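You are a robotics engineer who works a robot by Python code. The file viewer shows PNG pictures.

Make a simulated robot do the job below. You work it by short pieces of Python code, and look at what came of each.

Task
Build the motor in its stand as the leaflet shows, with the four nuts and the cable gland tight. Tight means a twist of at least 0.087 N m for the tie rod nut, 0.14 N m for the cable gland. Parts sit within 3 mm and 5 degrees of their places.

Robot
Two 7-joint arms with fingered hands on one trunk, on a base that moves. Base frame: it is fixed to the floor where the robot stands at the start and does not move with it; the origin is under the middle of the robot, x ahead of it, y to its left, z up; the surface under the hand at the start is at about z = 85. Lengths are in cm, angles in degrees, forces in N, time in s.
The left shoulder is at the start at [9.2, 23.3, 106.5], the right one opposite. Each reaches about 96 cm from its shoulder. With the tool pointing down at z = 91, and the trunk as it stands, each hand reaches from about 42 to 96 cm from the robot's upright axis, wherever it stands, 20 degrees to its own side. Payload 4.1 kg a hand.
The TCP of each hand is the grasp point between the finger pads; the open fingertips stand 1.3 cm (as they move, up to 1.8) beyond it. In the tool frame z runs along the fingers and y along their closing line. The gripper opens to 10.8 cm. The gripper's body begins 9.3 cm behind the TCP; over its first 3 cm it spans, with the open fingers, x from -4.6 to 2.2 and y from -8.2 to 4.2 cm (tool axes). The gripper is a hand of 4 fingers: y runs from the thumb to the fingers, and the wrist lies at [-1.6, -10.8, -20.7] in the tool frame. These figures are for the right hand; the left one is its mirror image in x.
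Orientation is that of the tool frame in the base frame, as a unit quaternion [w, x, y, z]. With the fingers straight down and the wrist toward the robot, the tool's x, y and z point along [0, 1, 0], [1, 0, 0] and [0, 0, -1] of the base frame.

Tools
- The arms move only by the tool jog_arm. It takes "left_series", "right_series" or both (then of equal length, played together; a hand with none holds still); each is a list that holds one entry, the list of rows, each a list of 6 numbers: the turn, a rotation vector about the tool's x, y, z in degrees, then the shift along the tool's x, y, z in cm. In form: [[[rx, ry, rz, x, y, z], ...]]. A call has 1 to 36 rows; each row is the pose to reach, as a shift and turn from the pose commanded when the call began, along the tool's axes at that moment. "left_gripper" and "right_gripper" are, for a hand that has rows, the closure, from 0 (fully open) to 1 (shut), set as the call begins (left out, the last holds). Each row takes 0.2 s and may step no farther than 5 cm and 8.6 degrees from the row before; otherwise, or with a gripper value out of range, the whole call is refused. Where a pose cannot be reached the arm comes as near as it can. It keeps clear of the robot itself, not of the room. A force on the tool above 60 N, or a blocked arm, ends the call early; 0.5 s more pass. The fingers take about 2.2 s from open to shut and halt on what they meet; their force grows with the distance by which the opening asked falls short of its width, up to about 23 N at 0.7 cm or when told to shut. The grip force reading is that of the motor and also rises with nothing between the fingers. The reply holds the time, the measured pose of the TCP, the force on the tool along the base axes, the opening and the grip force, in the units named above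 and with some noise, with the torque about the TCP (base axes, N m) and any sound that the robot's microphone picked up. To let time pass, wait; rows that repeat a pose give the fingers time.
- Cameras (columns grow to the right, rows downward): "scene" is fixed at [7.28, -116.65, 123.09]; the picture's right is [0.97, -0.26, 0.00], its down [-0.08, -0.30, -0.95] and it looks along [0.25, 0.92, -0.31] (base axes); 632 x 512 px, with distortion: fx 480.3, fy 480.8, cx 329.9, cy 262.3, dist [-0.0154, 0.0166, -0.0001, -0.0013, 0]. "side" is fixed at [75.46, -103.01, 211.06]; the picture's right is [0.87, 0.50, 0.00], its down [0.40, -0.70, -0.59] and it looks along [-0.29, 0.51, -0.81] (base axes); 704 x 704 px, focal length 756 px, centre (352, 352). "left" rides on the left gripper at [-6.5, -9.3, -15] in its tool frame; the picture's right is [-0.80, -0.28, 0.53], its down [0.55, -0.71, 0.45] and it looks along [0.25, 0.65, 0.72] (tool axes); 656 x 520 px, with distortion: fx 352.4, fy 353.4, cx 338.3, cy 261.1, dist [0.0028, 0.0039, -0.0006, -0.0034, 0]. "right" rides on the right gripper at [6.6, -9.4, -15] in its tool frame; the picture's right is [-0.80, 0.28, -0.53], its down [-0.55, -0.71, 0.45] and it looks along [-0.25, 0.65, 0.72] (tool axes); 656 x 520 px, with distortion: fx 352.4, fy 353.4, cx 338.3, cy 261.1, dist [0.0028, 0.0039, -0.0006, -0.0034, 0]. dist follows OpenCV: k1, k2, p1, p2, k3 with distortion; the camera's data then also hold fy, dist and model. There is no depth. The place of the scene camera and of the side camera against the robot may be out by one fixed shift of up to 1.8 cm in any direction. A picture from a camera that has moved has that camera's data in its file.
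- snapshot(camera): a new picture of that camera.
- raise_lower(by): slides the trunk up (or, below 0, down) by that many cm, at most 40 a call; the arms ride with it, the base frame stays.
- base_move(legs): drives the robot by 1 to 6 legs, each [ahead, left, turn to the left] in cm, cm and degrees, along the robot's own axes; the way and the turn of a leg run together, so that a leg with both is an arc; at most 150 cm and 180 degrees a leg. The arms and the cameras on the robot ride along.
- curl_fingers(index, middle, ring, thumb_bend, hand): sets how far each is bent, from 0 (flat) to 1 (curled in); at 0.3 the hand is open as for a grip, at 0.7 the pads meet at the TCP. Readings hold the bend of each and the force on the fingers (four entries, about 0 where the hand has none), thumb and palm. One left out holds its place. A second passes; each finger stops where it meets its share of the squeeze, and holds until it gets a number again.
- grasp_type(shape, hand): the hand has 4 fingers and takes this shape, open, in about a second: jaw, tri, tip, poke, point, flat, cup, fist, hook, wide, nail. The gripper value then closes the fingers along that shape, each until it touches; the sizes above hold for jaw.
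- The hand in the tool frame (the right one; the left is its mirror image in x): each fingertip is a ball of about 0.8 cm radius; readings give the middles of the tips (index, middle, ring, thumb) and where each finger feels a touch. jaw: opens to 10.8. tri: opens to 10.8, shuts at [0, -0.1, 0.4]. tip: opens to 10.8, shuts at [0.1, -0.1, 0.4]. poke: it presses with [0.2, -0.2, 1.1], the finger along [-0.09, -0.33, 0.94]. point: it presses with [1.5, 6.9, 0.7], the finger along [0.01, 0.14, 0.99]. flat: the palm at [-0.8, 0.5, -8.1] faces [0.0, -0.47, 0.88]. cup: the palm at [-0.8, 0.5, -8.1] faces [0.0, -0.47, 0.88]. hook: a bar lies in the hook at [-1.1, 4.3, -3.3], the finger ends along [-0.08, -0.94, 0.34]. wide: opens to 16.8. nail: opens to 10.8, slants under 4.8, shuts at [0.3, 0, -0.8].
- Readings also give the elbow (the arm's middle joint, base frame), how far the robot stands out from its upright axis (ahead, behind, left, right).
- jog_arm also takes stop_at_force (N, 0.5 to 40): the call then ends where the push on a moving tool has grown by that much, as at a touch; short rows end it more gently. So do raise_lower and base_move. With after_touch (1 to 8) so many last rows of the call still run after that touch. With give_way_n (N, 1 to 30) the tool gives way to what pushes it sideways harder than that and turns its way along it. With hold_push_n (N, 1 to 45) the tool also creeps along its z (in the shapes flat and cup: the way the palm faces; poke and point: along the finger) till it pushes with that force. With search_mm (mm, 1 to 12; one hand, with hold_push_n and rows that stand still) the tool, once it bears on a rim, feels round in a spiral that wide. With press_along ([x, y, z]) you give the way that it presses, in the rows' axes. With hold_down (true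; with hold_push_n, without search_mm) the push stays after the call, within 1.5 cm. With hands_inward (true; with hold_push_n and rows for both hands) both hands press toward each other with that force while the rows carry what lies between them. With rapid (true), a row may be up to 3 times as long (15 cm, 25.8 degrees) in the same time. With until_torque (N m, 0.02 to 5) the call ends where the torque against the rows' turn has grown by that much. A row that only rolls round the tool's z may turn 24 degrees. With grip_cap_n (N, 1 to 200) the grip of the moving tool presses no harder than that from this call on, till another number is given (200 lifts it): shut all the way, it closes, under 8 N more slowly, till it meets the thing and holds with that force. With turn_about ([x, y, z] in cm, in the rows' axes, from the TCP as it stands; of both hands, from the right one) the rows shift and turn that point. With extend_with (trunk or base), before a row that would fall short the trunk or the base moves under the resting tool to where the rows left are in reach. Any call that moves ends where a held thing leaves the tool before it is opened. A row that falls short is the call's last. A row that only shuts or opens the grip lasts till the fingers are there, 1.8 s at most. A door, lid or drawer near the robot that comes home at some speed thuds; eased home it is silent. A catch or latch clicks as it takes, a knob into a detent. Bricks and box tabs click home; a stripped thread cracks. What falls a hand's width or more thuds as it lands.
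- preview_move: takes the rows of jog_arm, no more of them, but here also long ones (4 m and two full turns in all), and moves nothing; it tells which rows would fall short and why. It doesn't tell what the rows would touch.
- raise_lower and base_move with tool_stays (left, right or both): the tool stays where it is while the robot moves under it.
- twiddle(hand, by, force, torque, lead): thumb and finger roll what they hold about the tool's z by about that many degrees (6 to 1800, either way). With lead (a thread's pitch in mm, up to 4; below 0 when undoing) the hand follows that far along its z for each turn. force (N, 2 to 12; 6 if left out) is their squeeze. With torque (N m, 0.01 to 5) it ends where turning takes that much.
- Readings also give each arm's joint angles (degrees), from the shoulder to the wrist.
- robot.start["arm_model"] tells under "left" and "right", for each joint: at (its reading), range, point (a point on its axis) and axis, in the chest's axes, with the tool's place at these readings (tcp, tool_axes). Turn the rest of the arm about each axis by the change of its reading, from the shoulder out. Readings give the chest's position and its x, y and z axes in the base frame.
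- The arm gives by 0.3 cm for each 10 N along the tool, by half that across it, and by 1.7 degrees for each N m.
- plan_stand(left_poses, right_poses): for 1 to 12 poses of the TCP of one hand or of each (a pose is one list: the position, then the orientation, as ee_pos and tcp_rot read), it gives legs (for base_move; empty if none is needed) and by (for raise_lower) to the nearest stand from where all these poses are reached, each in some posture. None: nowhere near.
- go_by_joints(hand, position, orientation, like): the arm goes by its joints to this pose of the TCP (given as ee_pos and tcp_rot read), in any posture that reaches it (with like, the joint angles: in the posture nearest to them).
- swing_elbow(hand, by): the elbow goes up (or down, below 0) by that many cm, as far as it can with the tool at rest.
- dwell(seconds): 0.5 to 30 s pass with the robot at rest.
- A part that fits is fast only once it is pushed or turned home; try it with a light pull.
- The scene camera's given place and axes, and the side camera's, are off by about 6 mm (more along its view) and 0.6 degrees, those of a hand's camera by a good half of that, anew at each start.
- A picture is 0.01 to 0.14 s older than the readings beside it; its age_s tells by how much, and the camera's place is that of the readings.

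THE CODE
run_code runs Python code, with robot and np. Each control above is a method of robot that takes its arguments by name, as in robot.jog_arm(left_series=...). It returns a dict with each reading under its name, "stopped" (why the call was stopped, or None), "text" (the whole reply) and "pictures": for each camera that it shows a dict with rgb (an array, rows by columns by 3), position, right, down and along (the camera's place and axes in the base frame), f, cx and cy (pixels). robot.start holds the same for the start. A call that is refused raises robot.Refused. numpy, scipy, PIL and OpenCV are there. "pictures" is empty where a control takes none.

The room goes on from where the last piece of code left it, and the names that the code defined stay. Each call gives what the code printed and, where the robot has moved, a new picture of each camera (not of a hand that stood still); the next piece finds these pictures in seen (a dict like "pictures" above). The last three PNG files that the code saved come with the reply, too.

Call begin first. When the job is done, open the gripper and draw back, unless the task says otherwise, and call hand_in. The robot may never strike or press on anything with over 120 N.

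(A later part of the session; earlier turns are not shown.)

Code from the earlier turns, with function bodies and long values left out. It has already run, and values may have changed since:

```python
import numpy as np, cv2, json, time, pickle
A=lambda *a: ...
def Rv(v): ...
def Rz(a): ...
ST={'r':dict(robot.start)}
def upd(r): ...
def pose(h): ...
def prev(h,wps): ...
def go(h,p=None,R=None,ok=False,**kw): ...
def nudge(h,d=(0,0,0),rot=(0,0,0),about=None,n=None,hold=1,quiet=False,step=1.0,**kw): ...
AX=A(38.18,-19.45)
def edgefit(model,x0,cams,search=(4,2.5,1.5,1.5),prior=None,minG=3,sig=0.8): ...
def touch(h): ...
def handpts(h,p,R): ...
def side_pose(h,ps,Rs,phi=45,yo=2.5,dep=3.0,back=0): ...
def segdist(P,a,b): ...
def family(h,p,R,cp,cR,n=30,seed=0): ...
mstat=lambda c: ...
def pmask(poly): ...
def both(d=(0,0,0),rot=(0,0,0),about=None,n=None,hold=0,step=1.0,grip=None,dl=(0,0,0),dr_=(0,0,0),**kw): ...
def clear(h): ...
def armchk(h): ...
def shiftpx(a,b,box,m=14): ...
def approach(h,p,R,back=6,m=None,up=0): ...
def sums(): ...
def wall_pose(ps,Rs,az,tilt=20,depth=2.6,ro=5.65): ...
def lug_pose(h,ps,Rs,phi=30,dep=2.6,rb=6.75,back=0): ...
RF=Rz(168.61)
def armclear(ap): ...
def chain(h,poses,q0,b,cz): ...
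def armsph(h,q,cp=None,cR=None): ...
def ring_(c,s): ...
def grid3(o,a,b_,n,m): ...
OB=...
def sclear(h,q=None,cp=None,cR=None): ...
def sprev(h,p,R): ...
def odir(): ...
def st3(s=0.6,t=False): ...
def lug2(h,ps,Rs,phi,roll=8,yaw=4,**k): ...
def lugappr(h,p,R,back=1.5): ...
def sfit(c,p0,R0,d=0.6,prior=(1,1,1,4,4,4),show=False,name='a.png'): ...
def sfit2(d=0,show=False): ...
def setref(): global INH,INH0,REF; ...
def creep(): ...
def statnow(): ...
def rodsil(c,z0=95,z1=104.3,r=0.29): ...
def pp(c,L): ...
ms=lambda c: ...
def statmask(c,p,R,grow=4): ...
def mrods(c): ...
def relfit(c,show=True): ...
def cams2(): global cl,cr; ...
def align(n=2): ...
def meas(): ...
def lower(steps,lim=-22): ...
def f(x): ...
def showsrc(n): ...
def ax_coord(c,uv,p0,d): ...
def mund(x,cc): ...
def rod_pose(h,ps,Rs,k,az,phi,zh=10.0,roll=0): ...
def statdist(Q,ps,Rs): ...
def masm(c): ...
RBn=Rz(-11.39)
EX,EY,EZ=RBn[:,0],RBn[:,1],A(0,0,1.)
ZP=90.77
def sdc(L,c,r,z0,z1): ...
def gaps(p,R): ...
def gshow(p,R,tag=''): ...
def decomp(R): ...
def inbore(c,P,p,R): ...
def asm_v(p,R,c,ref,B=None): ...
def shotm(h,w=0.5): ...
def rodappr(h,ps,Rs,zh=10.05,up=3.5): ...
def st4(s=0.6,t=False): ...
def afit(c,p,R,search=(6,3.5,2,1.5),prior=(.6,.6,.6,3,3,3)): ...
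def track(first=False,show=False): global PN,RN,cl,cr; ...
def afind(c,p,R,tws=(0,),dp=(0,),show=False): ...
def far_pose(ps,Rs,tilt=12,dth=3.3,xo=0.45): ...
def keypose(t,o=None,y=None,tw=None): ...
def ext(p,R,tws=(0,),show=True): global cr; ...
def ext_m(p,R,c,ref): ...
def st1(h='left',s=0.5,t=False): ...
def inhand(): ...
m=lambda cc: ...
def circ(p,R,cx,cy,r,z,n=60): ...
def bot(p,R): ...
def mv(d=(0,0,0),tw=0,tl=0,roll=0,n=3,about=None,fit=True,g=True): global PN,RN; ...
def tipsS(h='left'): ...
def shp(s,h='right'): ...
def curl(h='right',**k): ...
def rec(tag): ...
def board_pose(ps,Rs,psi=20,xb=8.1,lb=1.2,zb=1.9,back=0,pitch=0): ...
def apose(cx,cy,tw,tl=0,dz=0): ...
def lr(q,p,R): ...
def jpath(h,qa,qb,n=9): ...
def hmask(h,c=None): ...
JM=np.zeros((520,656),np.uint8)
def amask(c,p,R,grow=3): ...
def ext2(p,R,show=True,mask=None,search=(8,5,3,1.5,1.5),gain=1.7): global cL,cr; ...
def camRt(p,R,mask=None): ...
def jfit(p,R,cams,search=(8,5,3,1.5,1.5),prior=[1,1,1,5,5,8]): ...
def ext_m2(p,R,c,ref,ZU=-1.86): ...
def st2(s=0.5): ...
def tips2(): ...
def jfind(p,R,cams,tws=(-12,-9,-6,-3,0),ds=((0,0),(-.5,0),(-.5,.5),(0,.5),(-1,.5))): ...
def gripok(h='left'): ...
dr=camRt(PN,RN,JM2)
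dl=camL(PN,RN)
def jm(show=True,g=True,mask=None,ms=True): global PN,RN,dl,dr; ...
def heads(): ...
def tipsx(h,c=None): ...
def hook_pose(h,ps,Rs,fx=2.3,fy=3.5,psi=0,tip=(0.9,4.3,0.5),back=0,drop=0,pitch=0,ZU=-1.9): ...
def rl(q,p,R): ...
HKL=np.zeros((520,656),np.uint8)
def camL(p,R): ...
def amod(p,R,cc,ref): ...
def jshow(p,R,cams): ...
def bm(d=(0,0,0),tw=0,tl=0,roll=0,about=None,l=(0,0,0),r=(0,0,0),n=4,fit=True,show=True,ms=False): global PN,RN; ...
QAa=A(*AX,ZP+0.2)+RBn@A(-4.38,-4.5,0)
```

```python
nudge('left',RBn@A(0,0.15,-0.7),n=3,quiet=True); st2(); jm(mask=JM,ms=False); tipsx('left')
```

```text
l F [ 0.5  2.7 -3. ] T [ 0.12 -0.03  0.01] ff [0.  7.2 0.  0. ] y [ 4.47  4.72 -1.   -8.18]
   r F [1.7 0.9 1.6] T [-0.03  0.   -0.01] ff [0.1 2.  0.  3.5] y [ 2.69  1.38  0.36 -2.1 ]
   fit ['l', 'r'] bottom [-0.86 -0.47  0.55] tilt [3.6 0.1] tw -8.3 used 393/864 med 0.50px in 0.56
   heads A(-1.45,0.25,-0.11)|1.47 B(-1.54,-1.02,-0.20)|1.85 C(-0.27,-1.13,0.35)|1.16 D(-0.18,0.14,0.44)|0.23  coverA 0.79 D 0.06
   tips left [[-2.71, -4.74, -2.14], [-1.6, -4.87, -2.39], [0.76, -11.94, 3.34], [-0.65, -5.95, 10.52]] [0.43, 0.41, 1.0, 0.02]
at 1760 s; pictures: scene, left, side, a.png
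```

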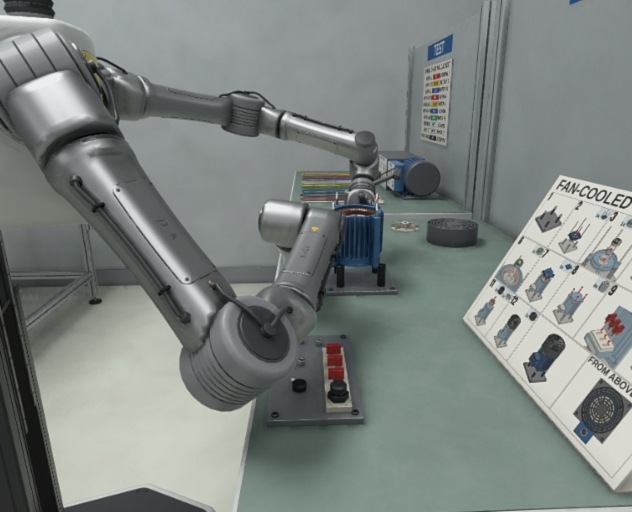

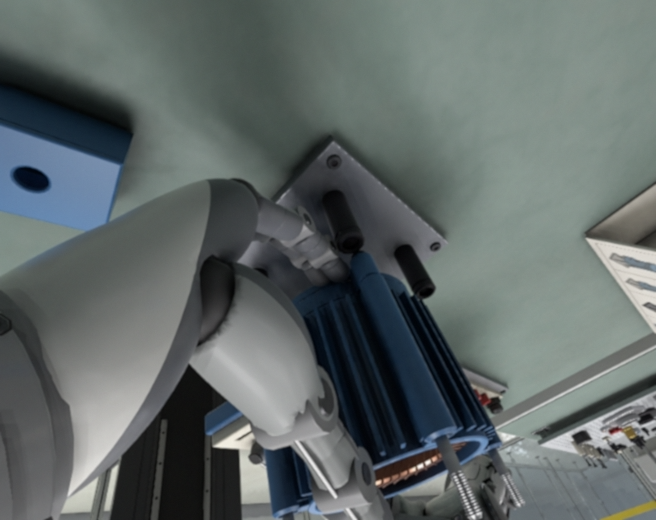

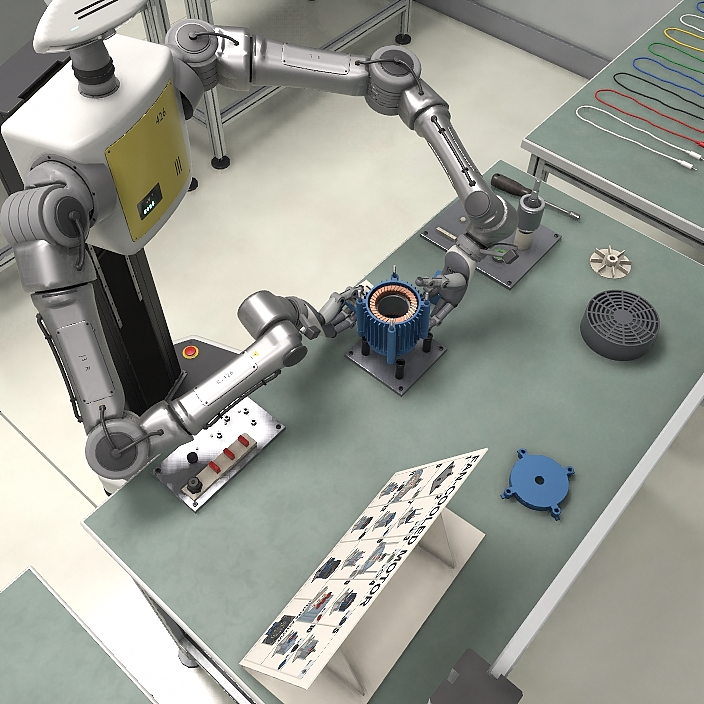

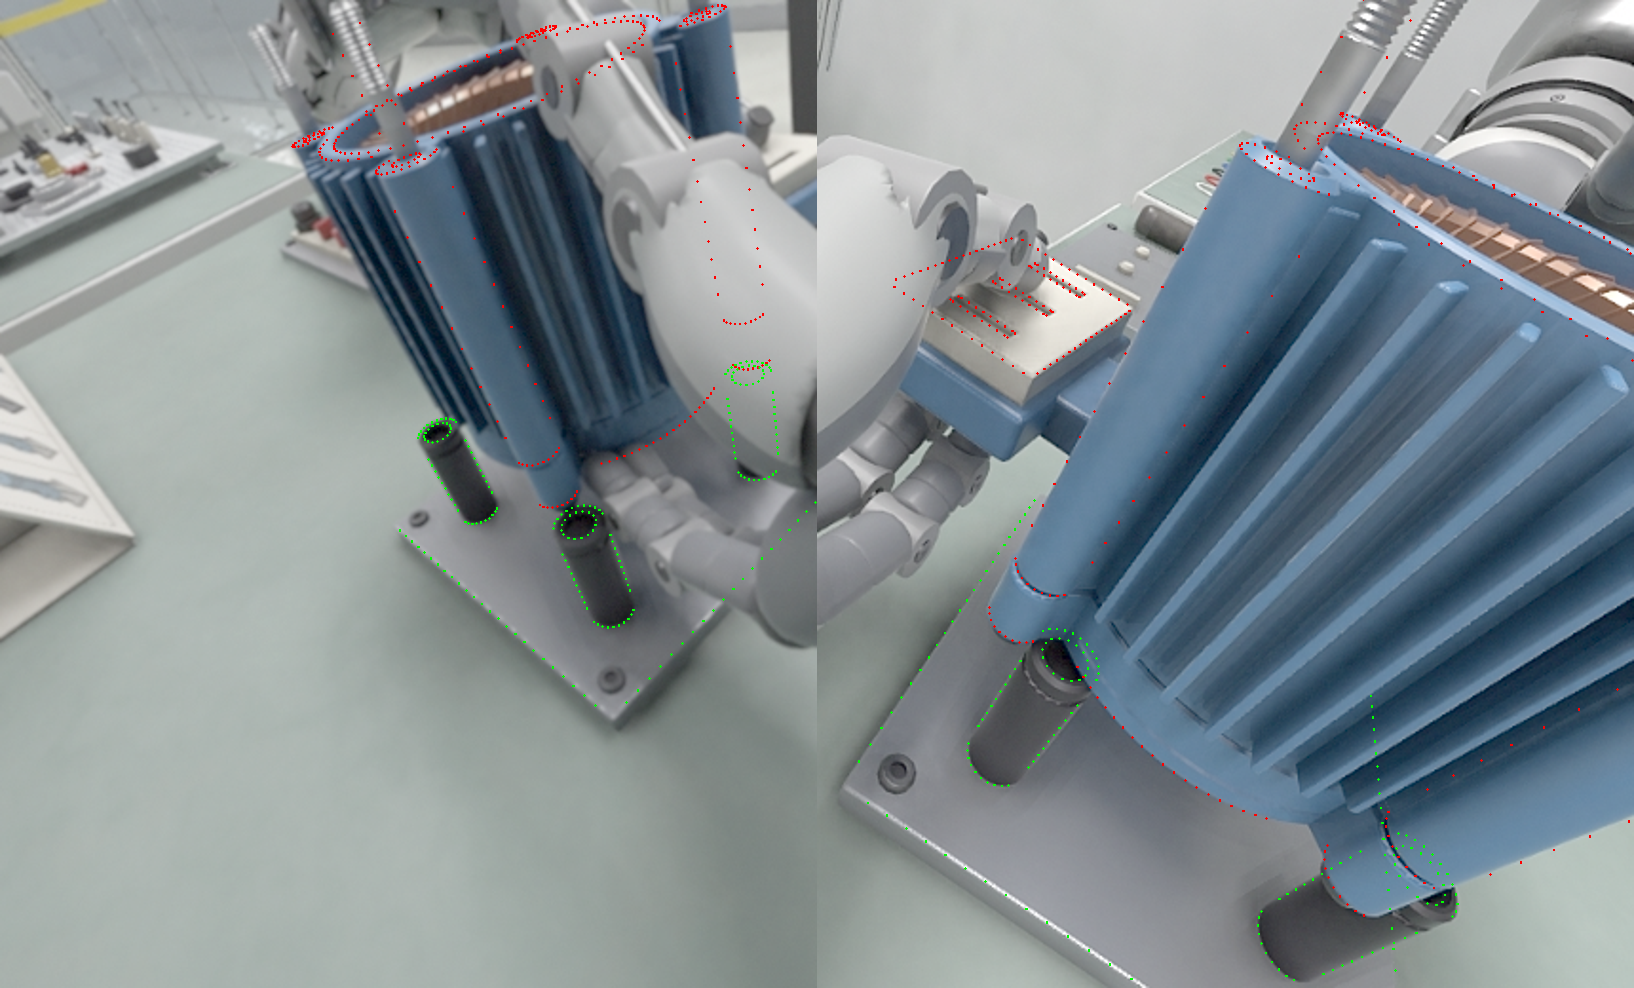

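```python
curl('left',index=0.3,middle=0.3); st2()
nudge('left',RBn@A(-0.8,3.0,0),step=0.7,quiet=True,stop_at_force=3)
curl(index=0.5,middle=0.5,thumb_bend=0.45); st2()
p,R=pose('right'); nudge('right',RBn@A(-0.6,0,0),n=2,quiet=True); nudge('right',-R[:,2]*8,step=1.0,quiet=True,stop_at_force=3); st2()
curl(index=0.36,middle=0.36,ring=0.37,thumb_bend=0.0); upd(robot.dwell(seconds=1)); curl(index=0.36,middle=0.36,ring=0.37,thumb_bend=0.0); st2(); print(ST['r']['right_fingertips'])
HKR=HKL[:,::-1].copy(); HKR=np.roll(HKR,21,1); HKR[:,:21]=0; HKR=np.maximum(HKR,JM)
jm(mask=HKR,ms=False)
```

```text
l F [0.  0.3 0.3] T [-0.04  0.02 -0.02] ff [0.1 0.1 0.1 0.1] y [ 5.83  6.2  -1.   -8.18]
   r F [ 1.  -0.   1.1] T [-0.04  0.   -0.01] ff [0.  2.  0.2 3.6] y [ 2.69  1.38  0.36 -2.1 ]
   l F [-0.   0.   0.1] T [ 0.02 -0.02 -0.01] ff [0.  0.  0.1 0. ] y [ 5.83  6.2  -1.   -8.18]
   r F [ 0.   0.1 -0. ] T [ 0.01 -0.01 -0.01] ff [0.1 0.  0.  0. ] y [ 3.38  3.5   0.36 -4.29]
   l F [0.3 0.  0. ] T [-0.04  0.03  0.01] ff [0.1 0.  0.  0. ] y [ 5.83  6.2  -1.   -8.18]
   r F [ 0.1 -0.1 -0.2] T [ 0.02  0.   -0.02] ff [0.  0.1 0.  0. ] y [ 3.38  3.5   0.36 -4.29]
   l F [0.1 0.1 0. ] T [-0.05 -0.01  0.  ] ff [0.1 0.  0.1 0.1] y [ 5.83  6.2  -1.   -8.18]
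   r F [ 0.  -0.1 -0. ] T [ 0.02 -0.02 -0.01] ff [0.1 0.1 0.1 0. ] y [ 5.43  5.27  5.31 -8.29]
[[0.8, 5.43, 0.35], [-0.97, 5.27, 0.41], [-2.73, 5.31, -0.01], [-1.03, -8.29, -0.84]]
   fit ['l', 'r'] bottom [-0.57  0.56  0.54] tilt [ 6.8 -0.7] tw -6.8 used 311/864 med 0.76px in 0.40
   heads A(-1.05,1.19,-0.40)|1.59 B(-1.11,0.15,-0.41)|1.12 C(-0.08,0.03,0.63)|0.09 D(-0.02,1.07,0.65)|1.07  coverA -0.19 D 0.66
at 1774 s; pictures: scene, right, left, side, a.png
```

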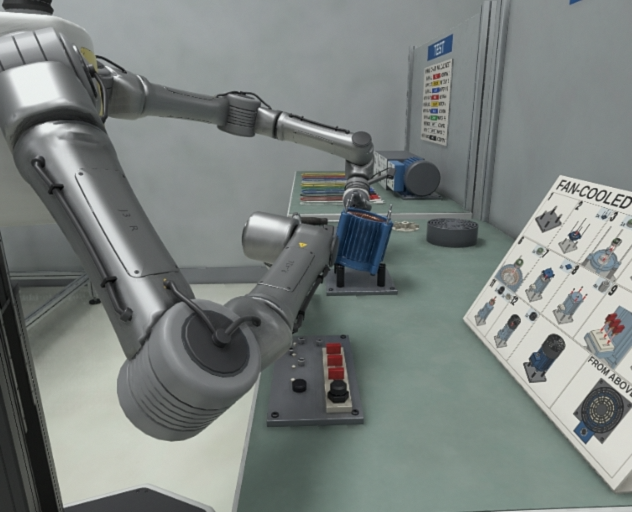

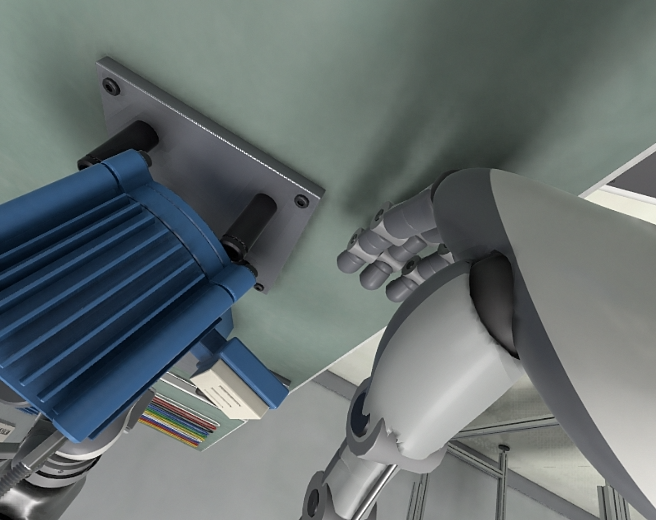

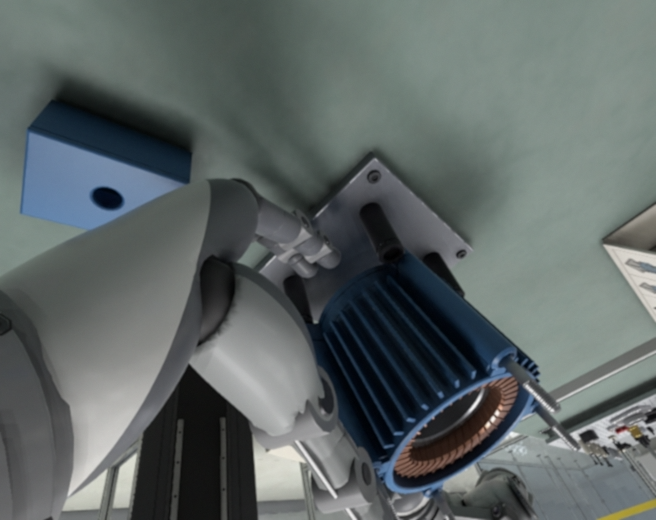

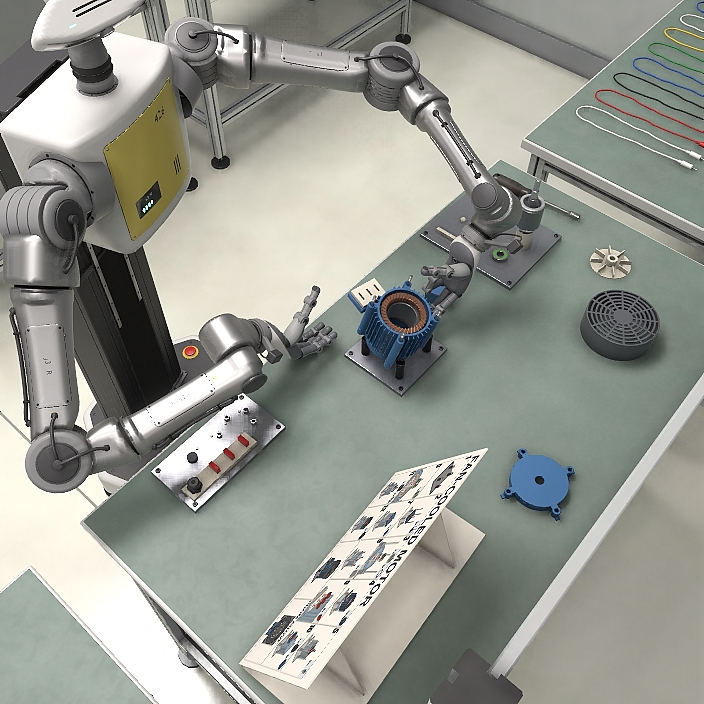

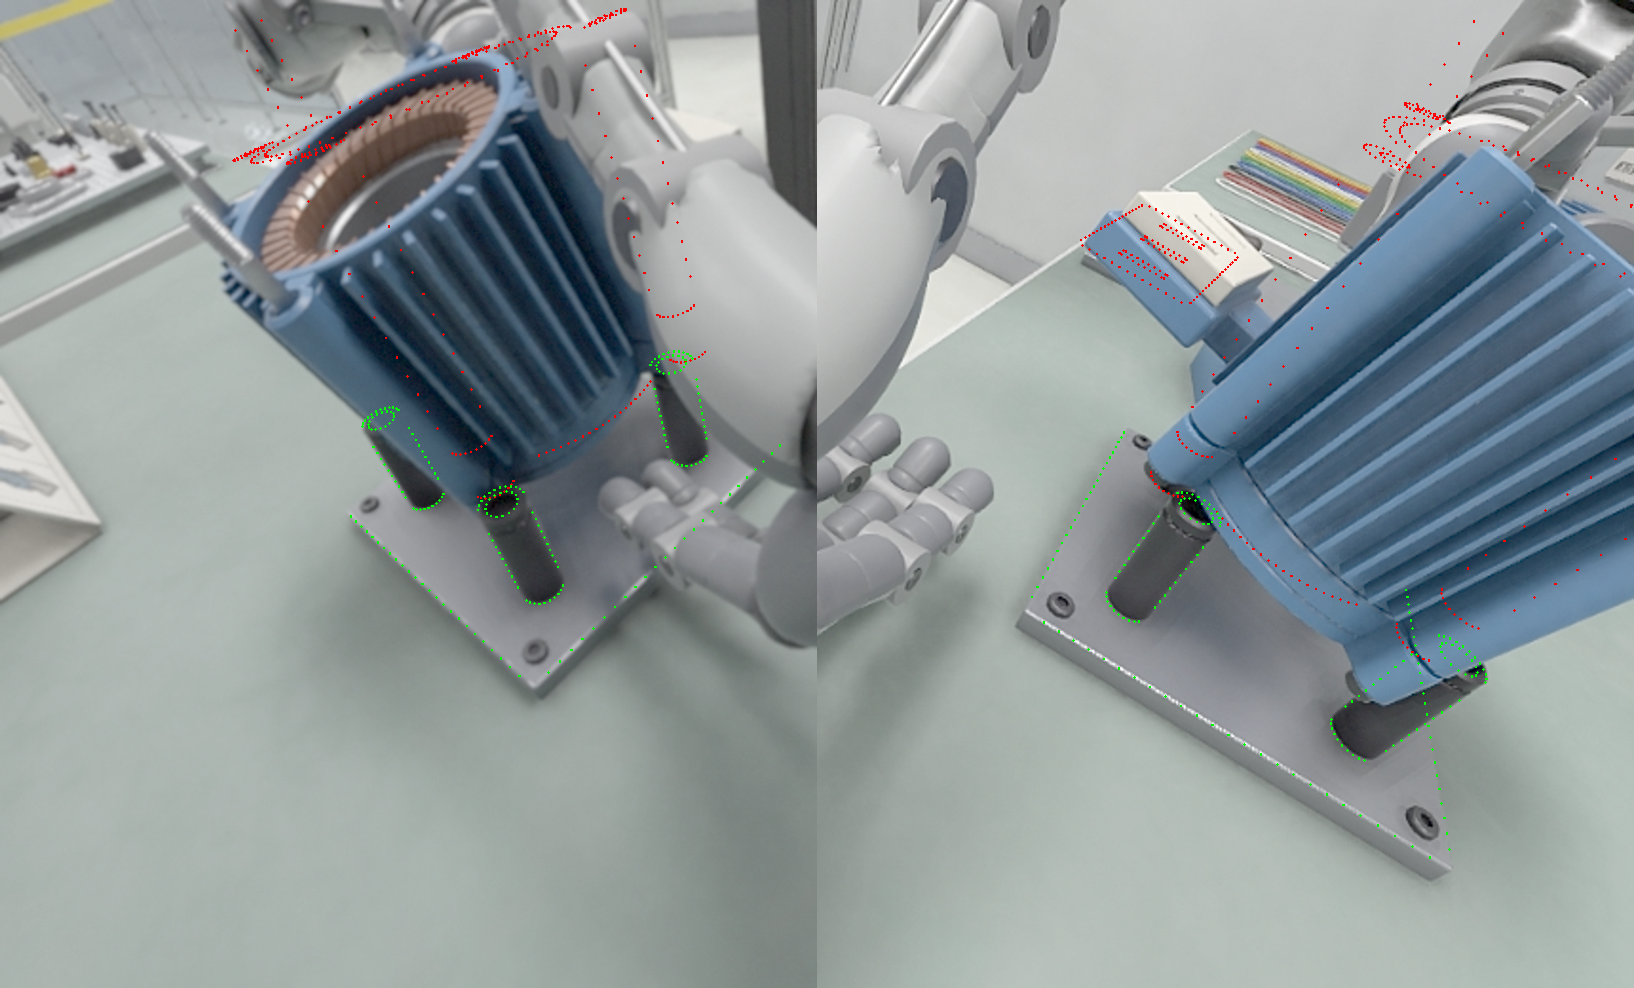

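```python
print(ST['r']['text'][-300:])
best=[]
for tl in (12,16,20):
  for ro in (-4,0,4):
    for tw in (-10,-6):
        R0=Rv(EY*tl+EX*ro)@Rz(tw)@RF; p0=A(*AX,ZP)+RBn@A(-1.0,-0.4,0.4-3.0*np.tan(np.radians(tl)))+R0[:,2]*1.7
        x,inf=edgefit(lambda x,cc:amod(p0+x[:3],Rv(x[3:6])@R0,cc,(p0,R0)),np.zeros(6),[dl,dr],search=(14,9,5,3,1.5),prior=[1,1,1,5,5,8])
        best.append((int(inf.split()[1].split('/')[0])*float(inf.split()[-1]),p0+x[:3],Rv(x[3:6])@R0))
best.sort(key=lambda a:-a[0]); print([(round(b[0]),bot(b[1],b[2]).round(2).tolist(),decomp(b[2])[0].round(1).tolist(),round(decomp(b[2])[1],1)) for b in best[:4]])
PN,RN=best[0][1:]; jm(mask=HKR,ms=False); gshow(PN,RN)
```

```text
taken
[(270, [-0.93, -0.65, -0.3], [0.5, 13.7, 0.0], np.float64(-11.4)), (264, [-0.9, -0.65, -0.3], [0.5, 13.6, 0.0], np.float64(-11.7)), (262, [-0.89, -0.65, -0.31], [0.5, 13.7, 0.0], np.float64(-11.9)), (214, [-0.85, -0.51, -0.24], [1.9, 12.9, 0.0], np.float64(-11.1))]
   fit ['l', 'r'] bottom [-0.91 -0.63 -0.32] tilt [ 0.3 13.7] tw -11.8 used 436/750 med 0.43px in 0.63
   heads A(-1.66,0.35,0.47)|1.70 B(-2.09,-1.43,-1.57)|2.53 C(-0.35,-1.61,-1.94)|1.65 D(0.08,0.17,0.10)|0.19  coverA 0.94 D -0.05
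 A:d0.29,h0.51 D:d0.40,l0.35,h-0.01 B:d0.27,w0.43 C:l0.03,h0.29 | headB [-2.09 -1.43 -1.57] C [-0.35 -1.61 -1.94] A [-1.66  0.35  0.47]
at 1774 s; pictures: a.png
```

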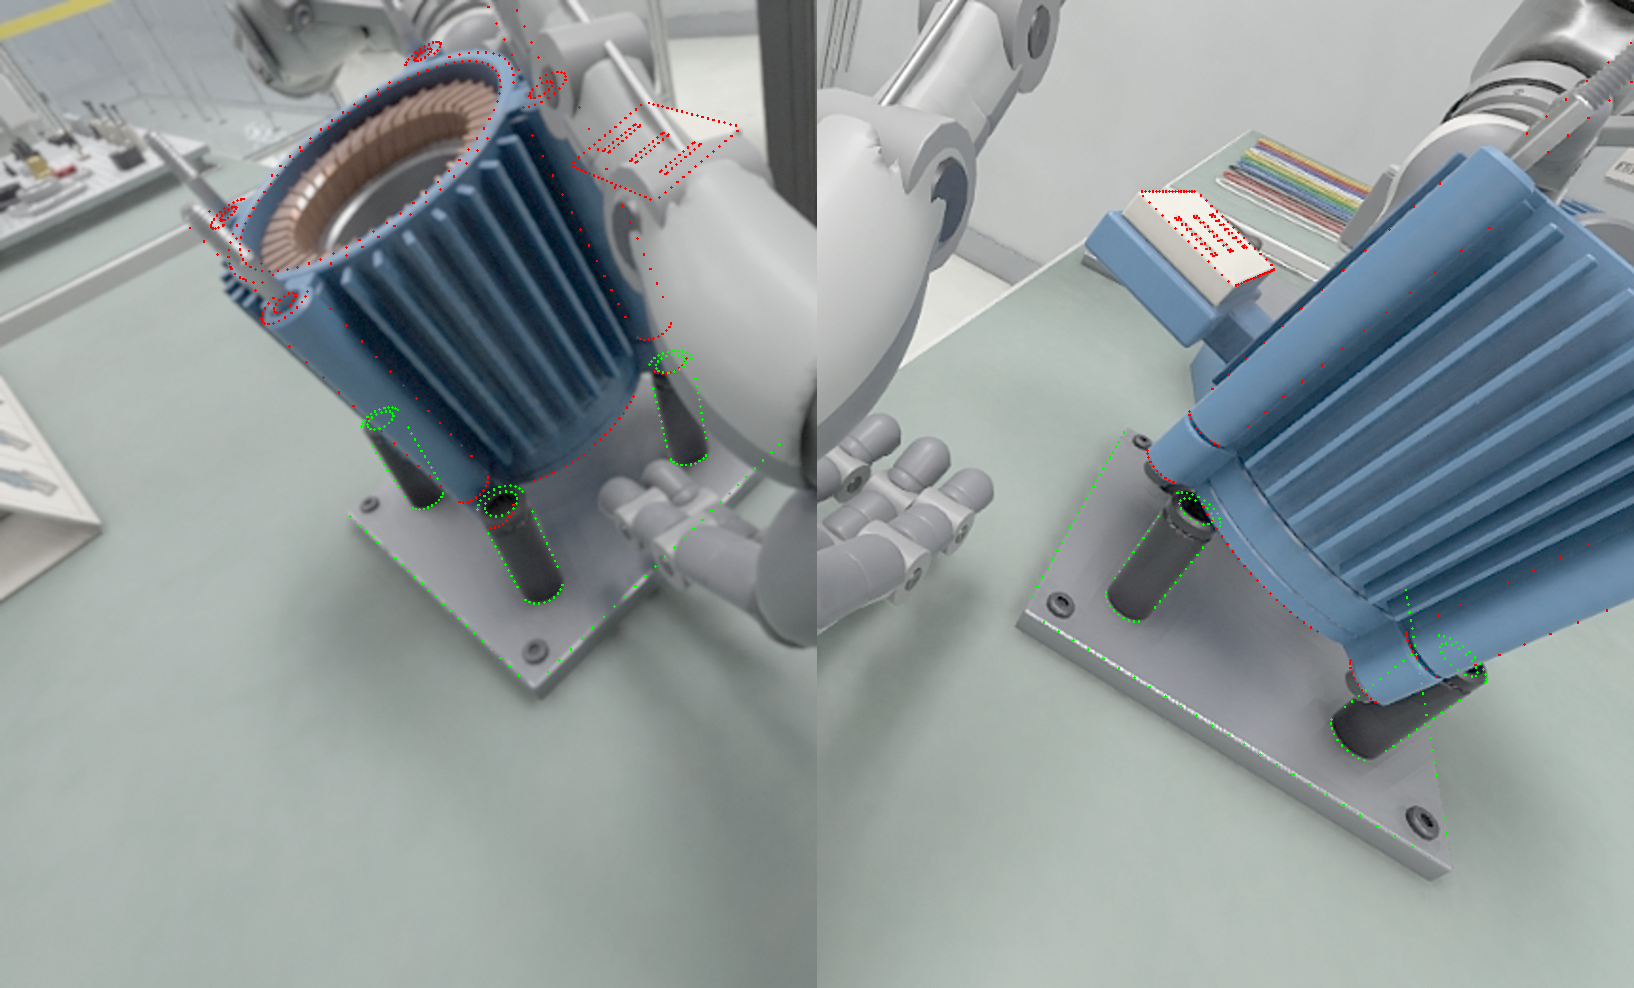

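```python
curl(ring=1.0); curl('left',index=0.36,middle=0.36,ring=1.0,thumb_bend=0.0); upd(robot.dwell(seconds=1.0)); curl(ring=1.0,index=0.36,middle=0.36); upd(robot.dwell(seconds=0.5))
print(ST['r']['right_fingertips'],ST['r']['left_fingertips'])
tipH=(0.9,5.35,0.4)
HP={'left':dict(fx=2.2,fy=2.9,psi=6),'right':dict(fx=1.55,fy=2.9,psi=-6)}
for h in HP:
    p,R=hook_pose(h,PN,RN,tip=tipH,back=5.0,drop=0.4,**HP[h]); sprev(h,p,R); print(h,p,pose(h)[0],'lid %.1f'%np.linalg.norm(handpts(h,p,R)[::20][:,None]-OB['lid'][None],axis=2).min(),prev(h,[(p,R)])[:60])
    p,R=hook_pose(h,PN,RN,tip=tipH,back=0,drop=0.4,**HP[h]); sprev(h,p,R)
```

```text
[[0.8, 5.43, 0.35], [-0.97, 5.27, 0.41], [-2.73, -0.95, -6.84], [-1.03, -8.29, -0.84]] [[-0.88, 5.34, 0.4], [0.96, 5.41, 0.41], [2.58, -1.0, -6.73], [1.05, -8.18, -0.77]]
   left q [ 73.  32. -79.  47. 144. -86.  91.] e0.00 {'rotor': 6.9, 'rods': 14.4, 'leaf': 44.9, 'lid': 8.9, 'bench': 11.8}
left [ 41.92 -12.86  93.82] [ 40.22 -12.53  95.31] lid 0.9 every row is in reach
left fingertips at the last pose, as n
   left q [ 73.  33. -80.  57. 144. -78.  96.] e0.00 {'rotor': 11.6, 'rods': 9.4, 'leaf': 40.6, 'lid': 8.4, 'bench': 11.9}
   right q [ 29.  51. -42.  99. -84.  47. -34.] e0.00 {'rotor': 60.7, 'rods': 14.4, 'leaf': 16.7, 'lid': 37.8, 'bench': 10.1}
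right [ 35.93 -28.27  94.41] [ 25.01 -24.2   93.96] lid 22.8 every row is in reach
right fingertips at the last pose, as 
   right q [ 34.  45. -43.  95. -89.  48. -30.] e0.00 {'rotor': 55.6, 'rods': 9.5, 'leaf': 15.7, 'lid': 33.1, 'bench': 8.8}
at 1779 s; pictures: scene, left, side
```

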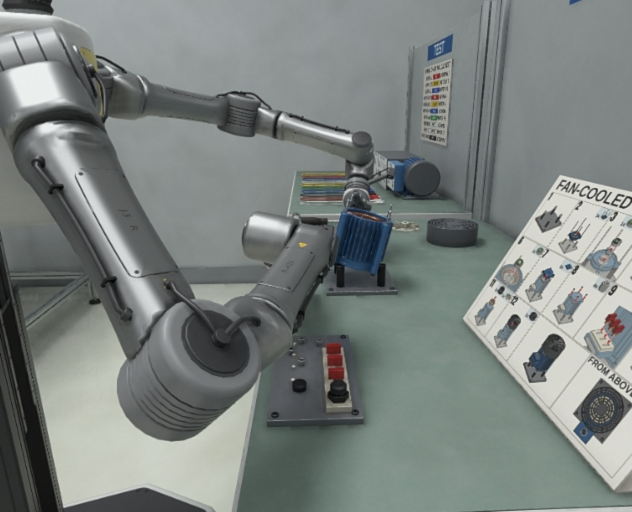

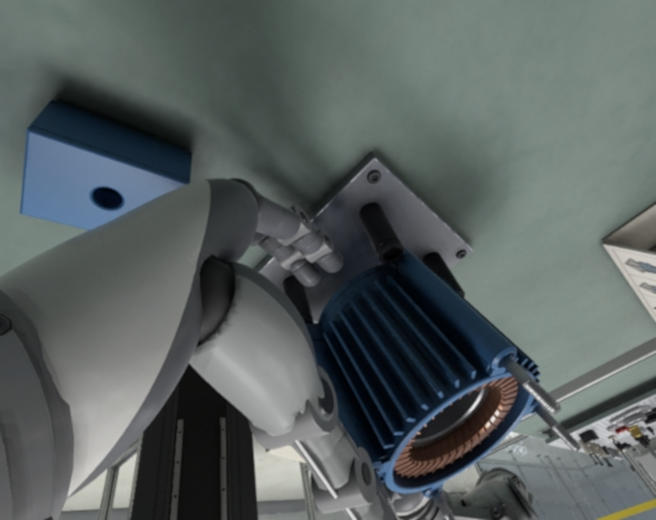

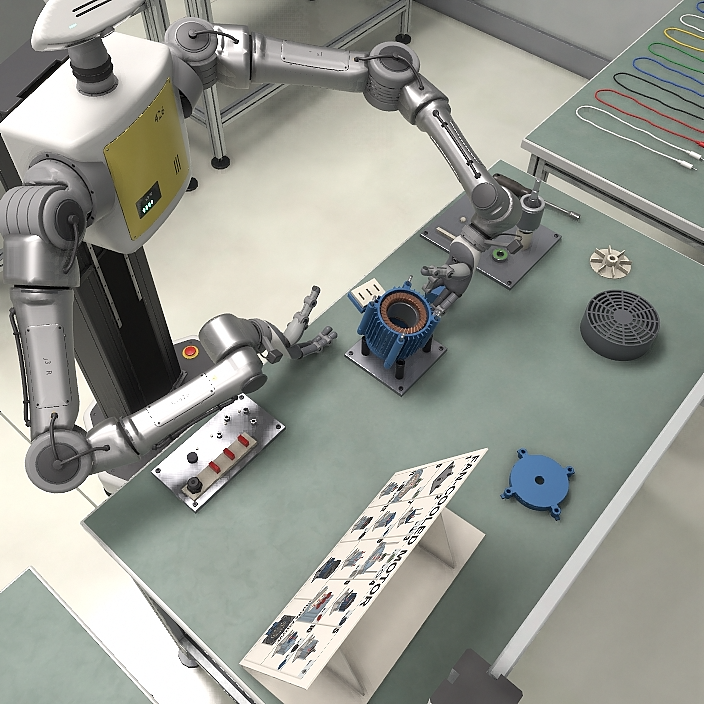

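```python
p,R=hook_pose('right',PN,RN,tip=tipH,back=5.0,drop=0.4,**HP['right']); p8,_=hook_pose('right',PN,RN,tip=tipH,back=8.5,drop=0.2,**HP['right'])
p0,R0=pose('right'); go('right',p0+RBn@A(1,-6,0.3),R0,quiet=True,stop_at_force=3); go('right',p8,R,quiet=True,stop_at_force=3); go('right',p,R,stop_at_force=2.5)
p,R=hook_pose('left',PN,RN,tip=tipH,back=4.2,drop=0.35,**HP['left']); p=p+(pose('left')[0]-dl['tp'])
nudge('left',RBn@A(0,0.6,0),n=1,quiet=True); go('left',p,R,stop_at_force=2.5,step=0.8,astep=3); st2()
jm(mask=HKR,ms=False); tipsx('left'); tipsx('right')
def tipsb():
    for h,c in (('left',dl),('right',dr)): print('   bench',h,((A(ST['r'][h+'_fingertips'])[:2]@c['tR'].T+c['tp']-A(*AX,ZP))@RBn).round(2).tolist(),'dir',(c['tR'][:,2]@RBn).round(2))
tipsb()
```

```text
[r] t=1788 p=[ 35.82 -28.31  94.36] yaw=168.4 tilt=88.7 F=[-1.1  0.  -0.6] T=[0.01 0.03 0.02] w=12.38 g=0.1 ff=[0.0, 0.1, 0.0, 0.0, 0.0, 0.0]  
[l] t=1791 p=[ 41.92 -13.33  93.97] yaw=167.8 tilt=91.2 F=[-0.1 -0.2  0.3] T=[ 0.03  0.   -0.01] w=12.2 g=0.0 ff=[0.0, 0.0, 0.0, 0.0, 0.0, 0.0]  
   l F [-0.3  0.2 -0.2] T [-0.02 -0.05 -0.01] ff [0.  0.  0.1 0.1] y [ 5.34  5.41 -1.   -8.18]
   r F [ 0.2 -0.1  0.2] T [0.02 0.01 0.  ] ff [0.  0.1 0.  0.1] y [ 5.43  5.27 -0.95 -8.29]
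   fit ['l', 'r'] bottom [-0.9  -0.74 -0.31] tilt [-0.3 13.8] tw -10.6 used 361/740 med 0.36px in 0.65
   heads A(-1.59,0.14,0.51)|1.60 B(-1.99,-1.48,-1.53)|2.48 C(-0.42,-1.63,-1.96)|1.68 D(-0.03,-0.01,0.09)|0.03  coverA 1.02 D -0.14
   tips left [[-1.77, -7.37, -2.67], [0.07, -7.2, -2.73], [2.26, -14.13, 3.73], [0.19, -8.28, 10.86]] [0.36, 0.36, 1.0, 0.02]
   tips right [[-1.89, 7.91, -3.22], [-0.12, 8.01, -3.06], [0.99, 15.43, 3.11], [-0.16, 9.34, 10.49]] [0.36, 0.36, 1.0, 0.0]
   bench left [[1.87, 6.16, -2.02], [0.07, 6.34, -1.64]] dir [-0.1  -1.    0.02]
   bench right [[-0.88, -8.87, -1.84], [-2.55, -8.64, -1.27]] dir [ 0.09  1.   -0.02]
at 1791 s; pictures: scene, right, left, side, a.png
```

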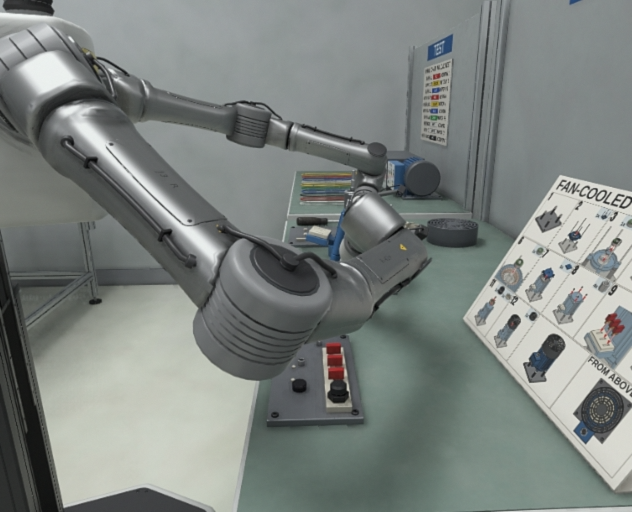

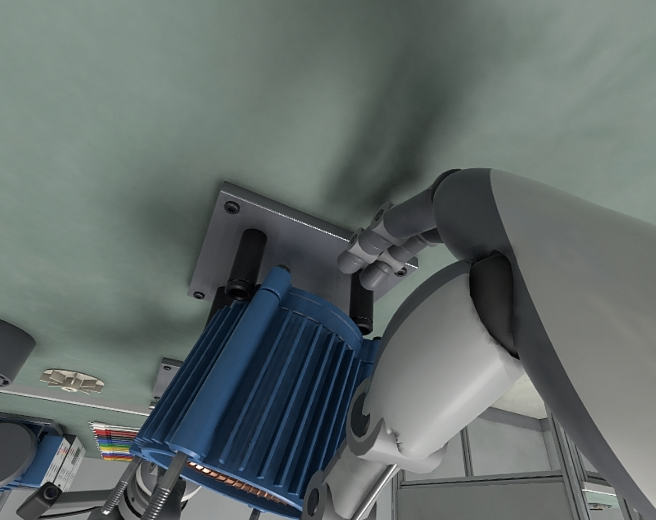

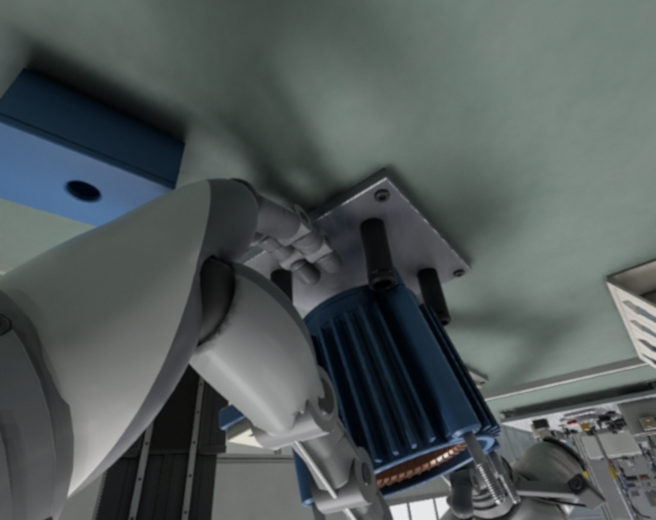

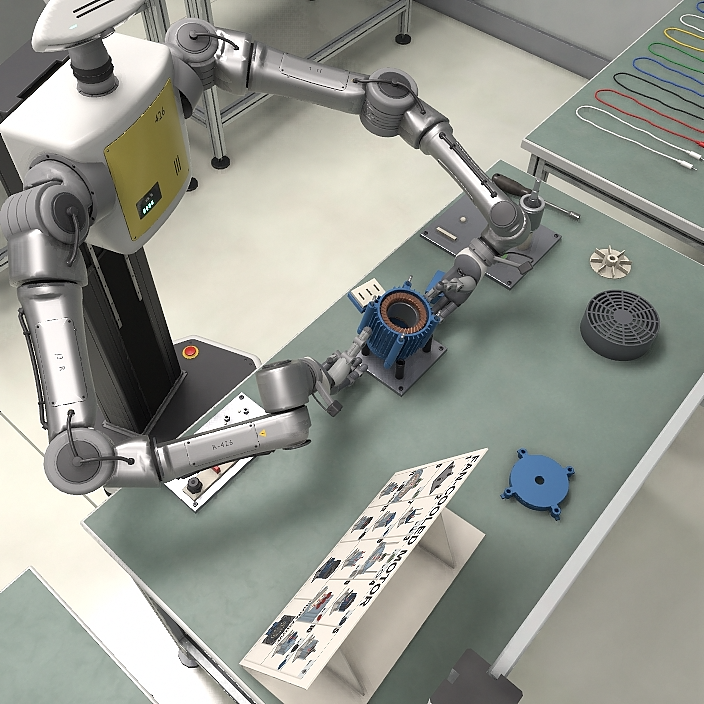

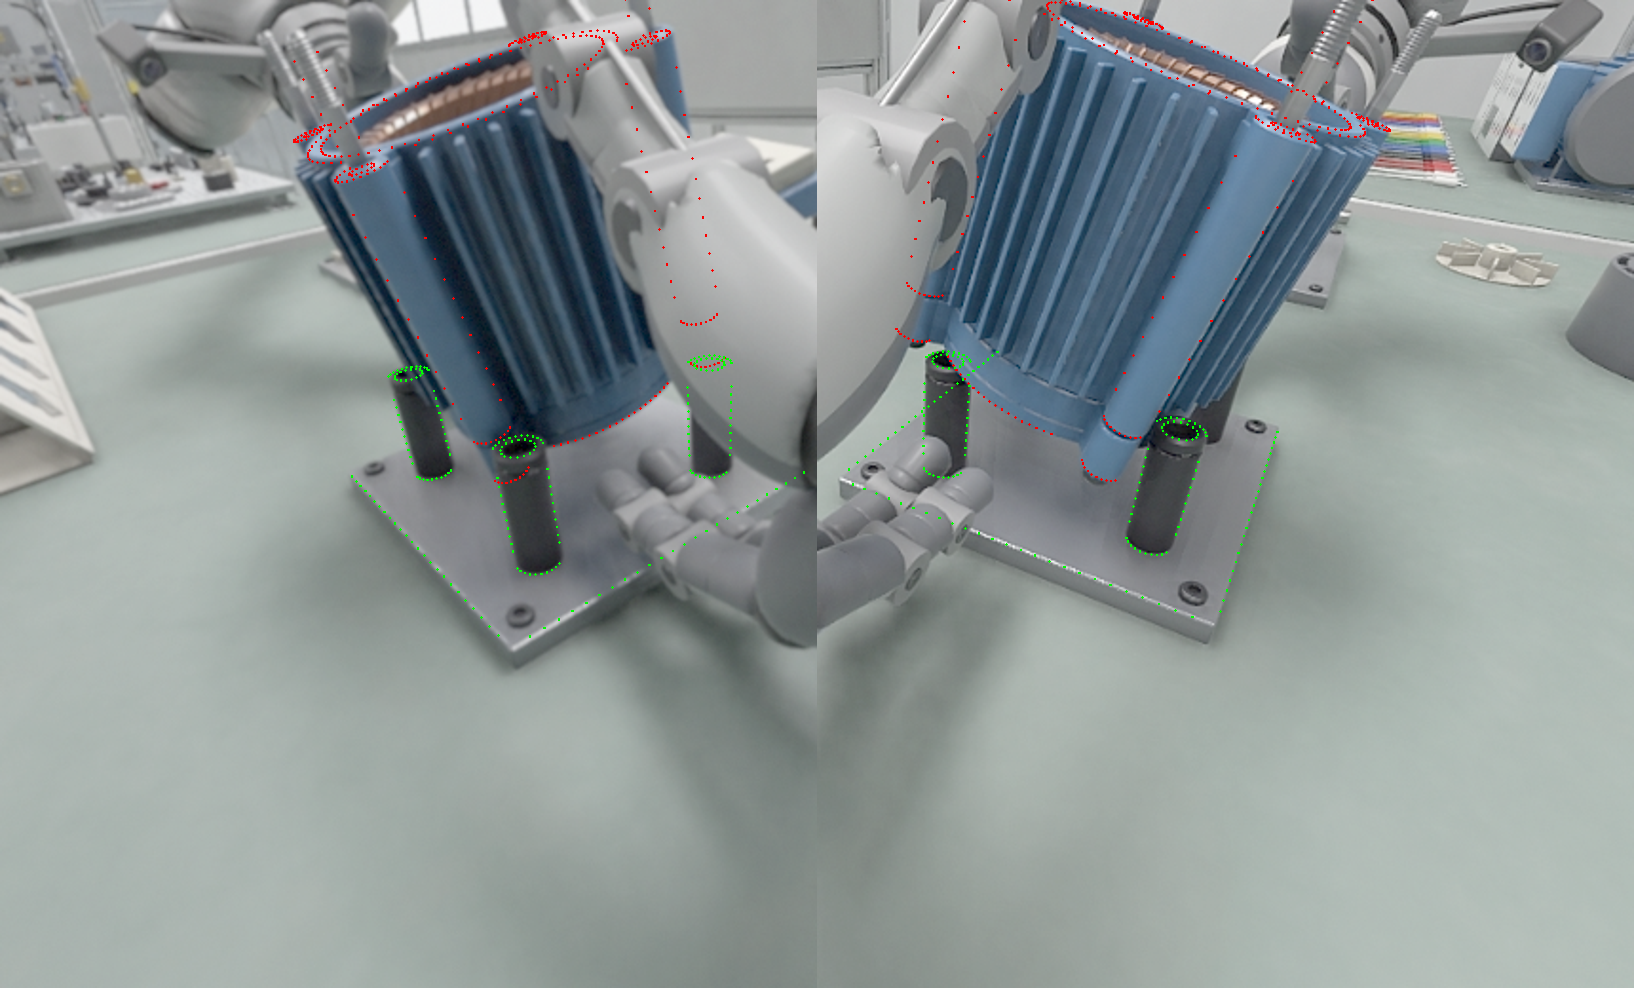

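```python
u_=RN[:,2]
nudge('left',-u_*0.15,n=1,quiet=True)
nudge('left',pose('left')[1][:,2]*4.35,step=0.6,stop_at_force=2.5)
nudge('right',u_*0.15,n=1,quiet=True)
nudge('right',pose('right')[1][:,2]*5.05,step=0.6,stop_at_force=2.5); st2(); touch('left'); touch('right')
jm(mask=HKR,ms=False); tipsx('left'); tipsx('right'); tipsb()
```

```text
[l] t=1794 p=[ 40.69 -17.12  93.93] yaw=167.4 tilt=91.1 F=[1.3 0.9 1.9] T=[-0.01  0.09 -0.01] w=12.31 g=1.3 ff=[0.0, 0.0, 0.1, 0.0, 2.7, 0.0] STOP:stopped in row 9 (left hand): the force on the tool changed by as much as was asked 
[r] t=1798 p=[ 37.37 -23.46  94.43] yaw=167.7 tilt=88.9 F=[-0.4 -1.9  0.3] T=[ 0.04 -0.06 -0.05] w=12.37 g=0.9 ff=[0.1, 0.1, 0.1, 0.1, 0.9, 0.0]  
   l F [1.7 1.3 1.3] T [-0.06  0.04 -0.04] ff [0.  0.  0.  2.5] y [ 5.34  5.41 -1.   -8.29]
   r F [ 0.2 -1.9  1. ] T [ 0.05  0.02 -0.01] ff [0.  0.  0.1 1.7] y [ 5.43  5.27 -0.95 -8.33]
  touch [' [-, -, -, [0.75, -6.33, -2.12]]'] tips [[-0.88, 5.34, 0.4], [0.99, -8.29, -0.91]]
  touch [' [-, -, -, [-0.64, -6.35, -2.1]]'] tips [[0.8, 5.43, 0.35], [-0.97, -8.33, -0.95]]
   fit ['l', 'r'] bottom [-0.89 -0.77 -0.31] tilt [-0.3 13.8] tw -10.8 used 282/740 med 0.51px in 0.55
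   heads A(-1.59,0.13,0.51)|1.60 B(-1.99,-1.52,-1.53)|2.50 C(-0.40,-1.67,-1.96)|1.72 D(0.00,-0.03,0.08)|0.03  coverA 1.03 D -0.17
   tips left [[-2.02, -3.25, -2.87], [-0.19, -3.08, -2.93], [2.02, -10.01, 3.53], [-0.13, -4.31, 10.78]] [0.36, 0.36, 1.0, 0.0]
   tips right [[-1.4, 2.85, -3.0], [0.36, 2.96, -2.84], [1.45, 10.39, 3.32], [0.25, 4.43, 10.75]] [0.36, 0.36, 1.0, 0.0]
   bench left [[1.35, 2.04, -2.08], [-0.44, 2.21, -1.7]] dir [-0.1  -1.    0.02]
   bench right [[-0.38, -3.84, -1.76], [-2.05, -3.61, -1.19]] dir [ 0.09  1.   -0.02]
at 1798 s; pictures: scene, right, left, side, a.png
```

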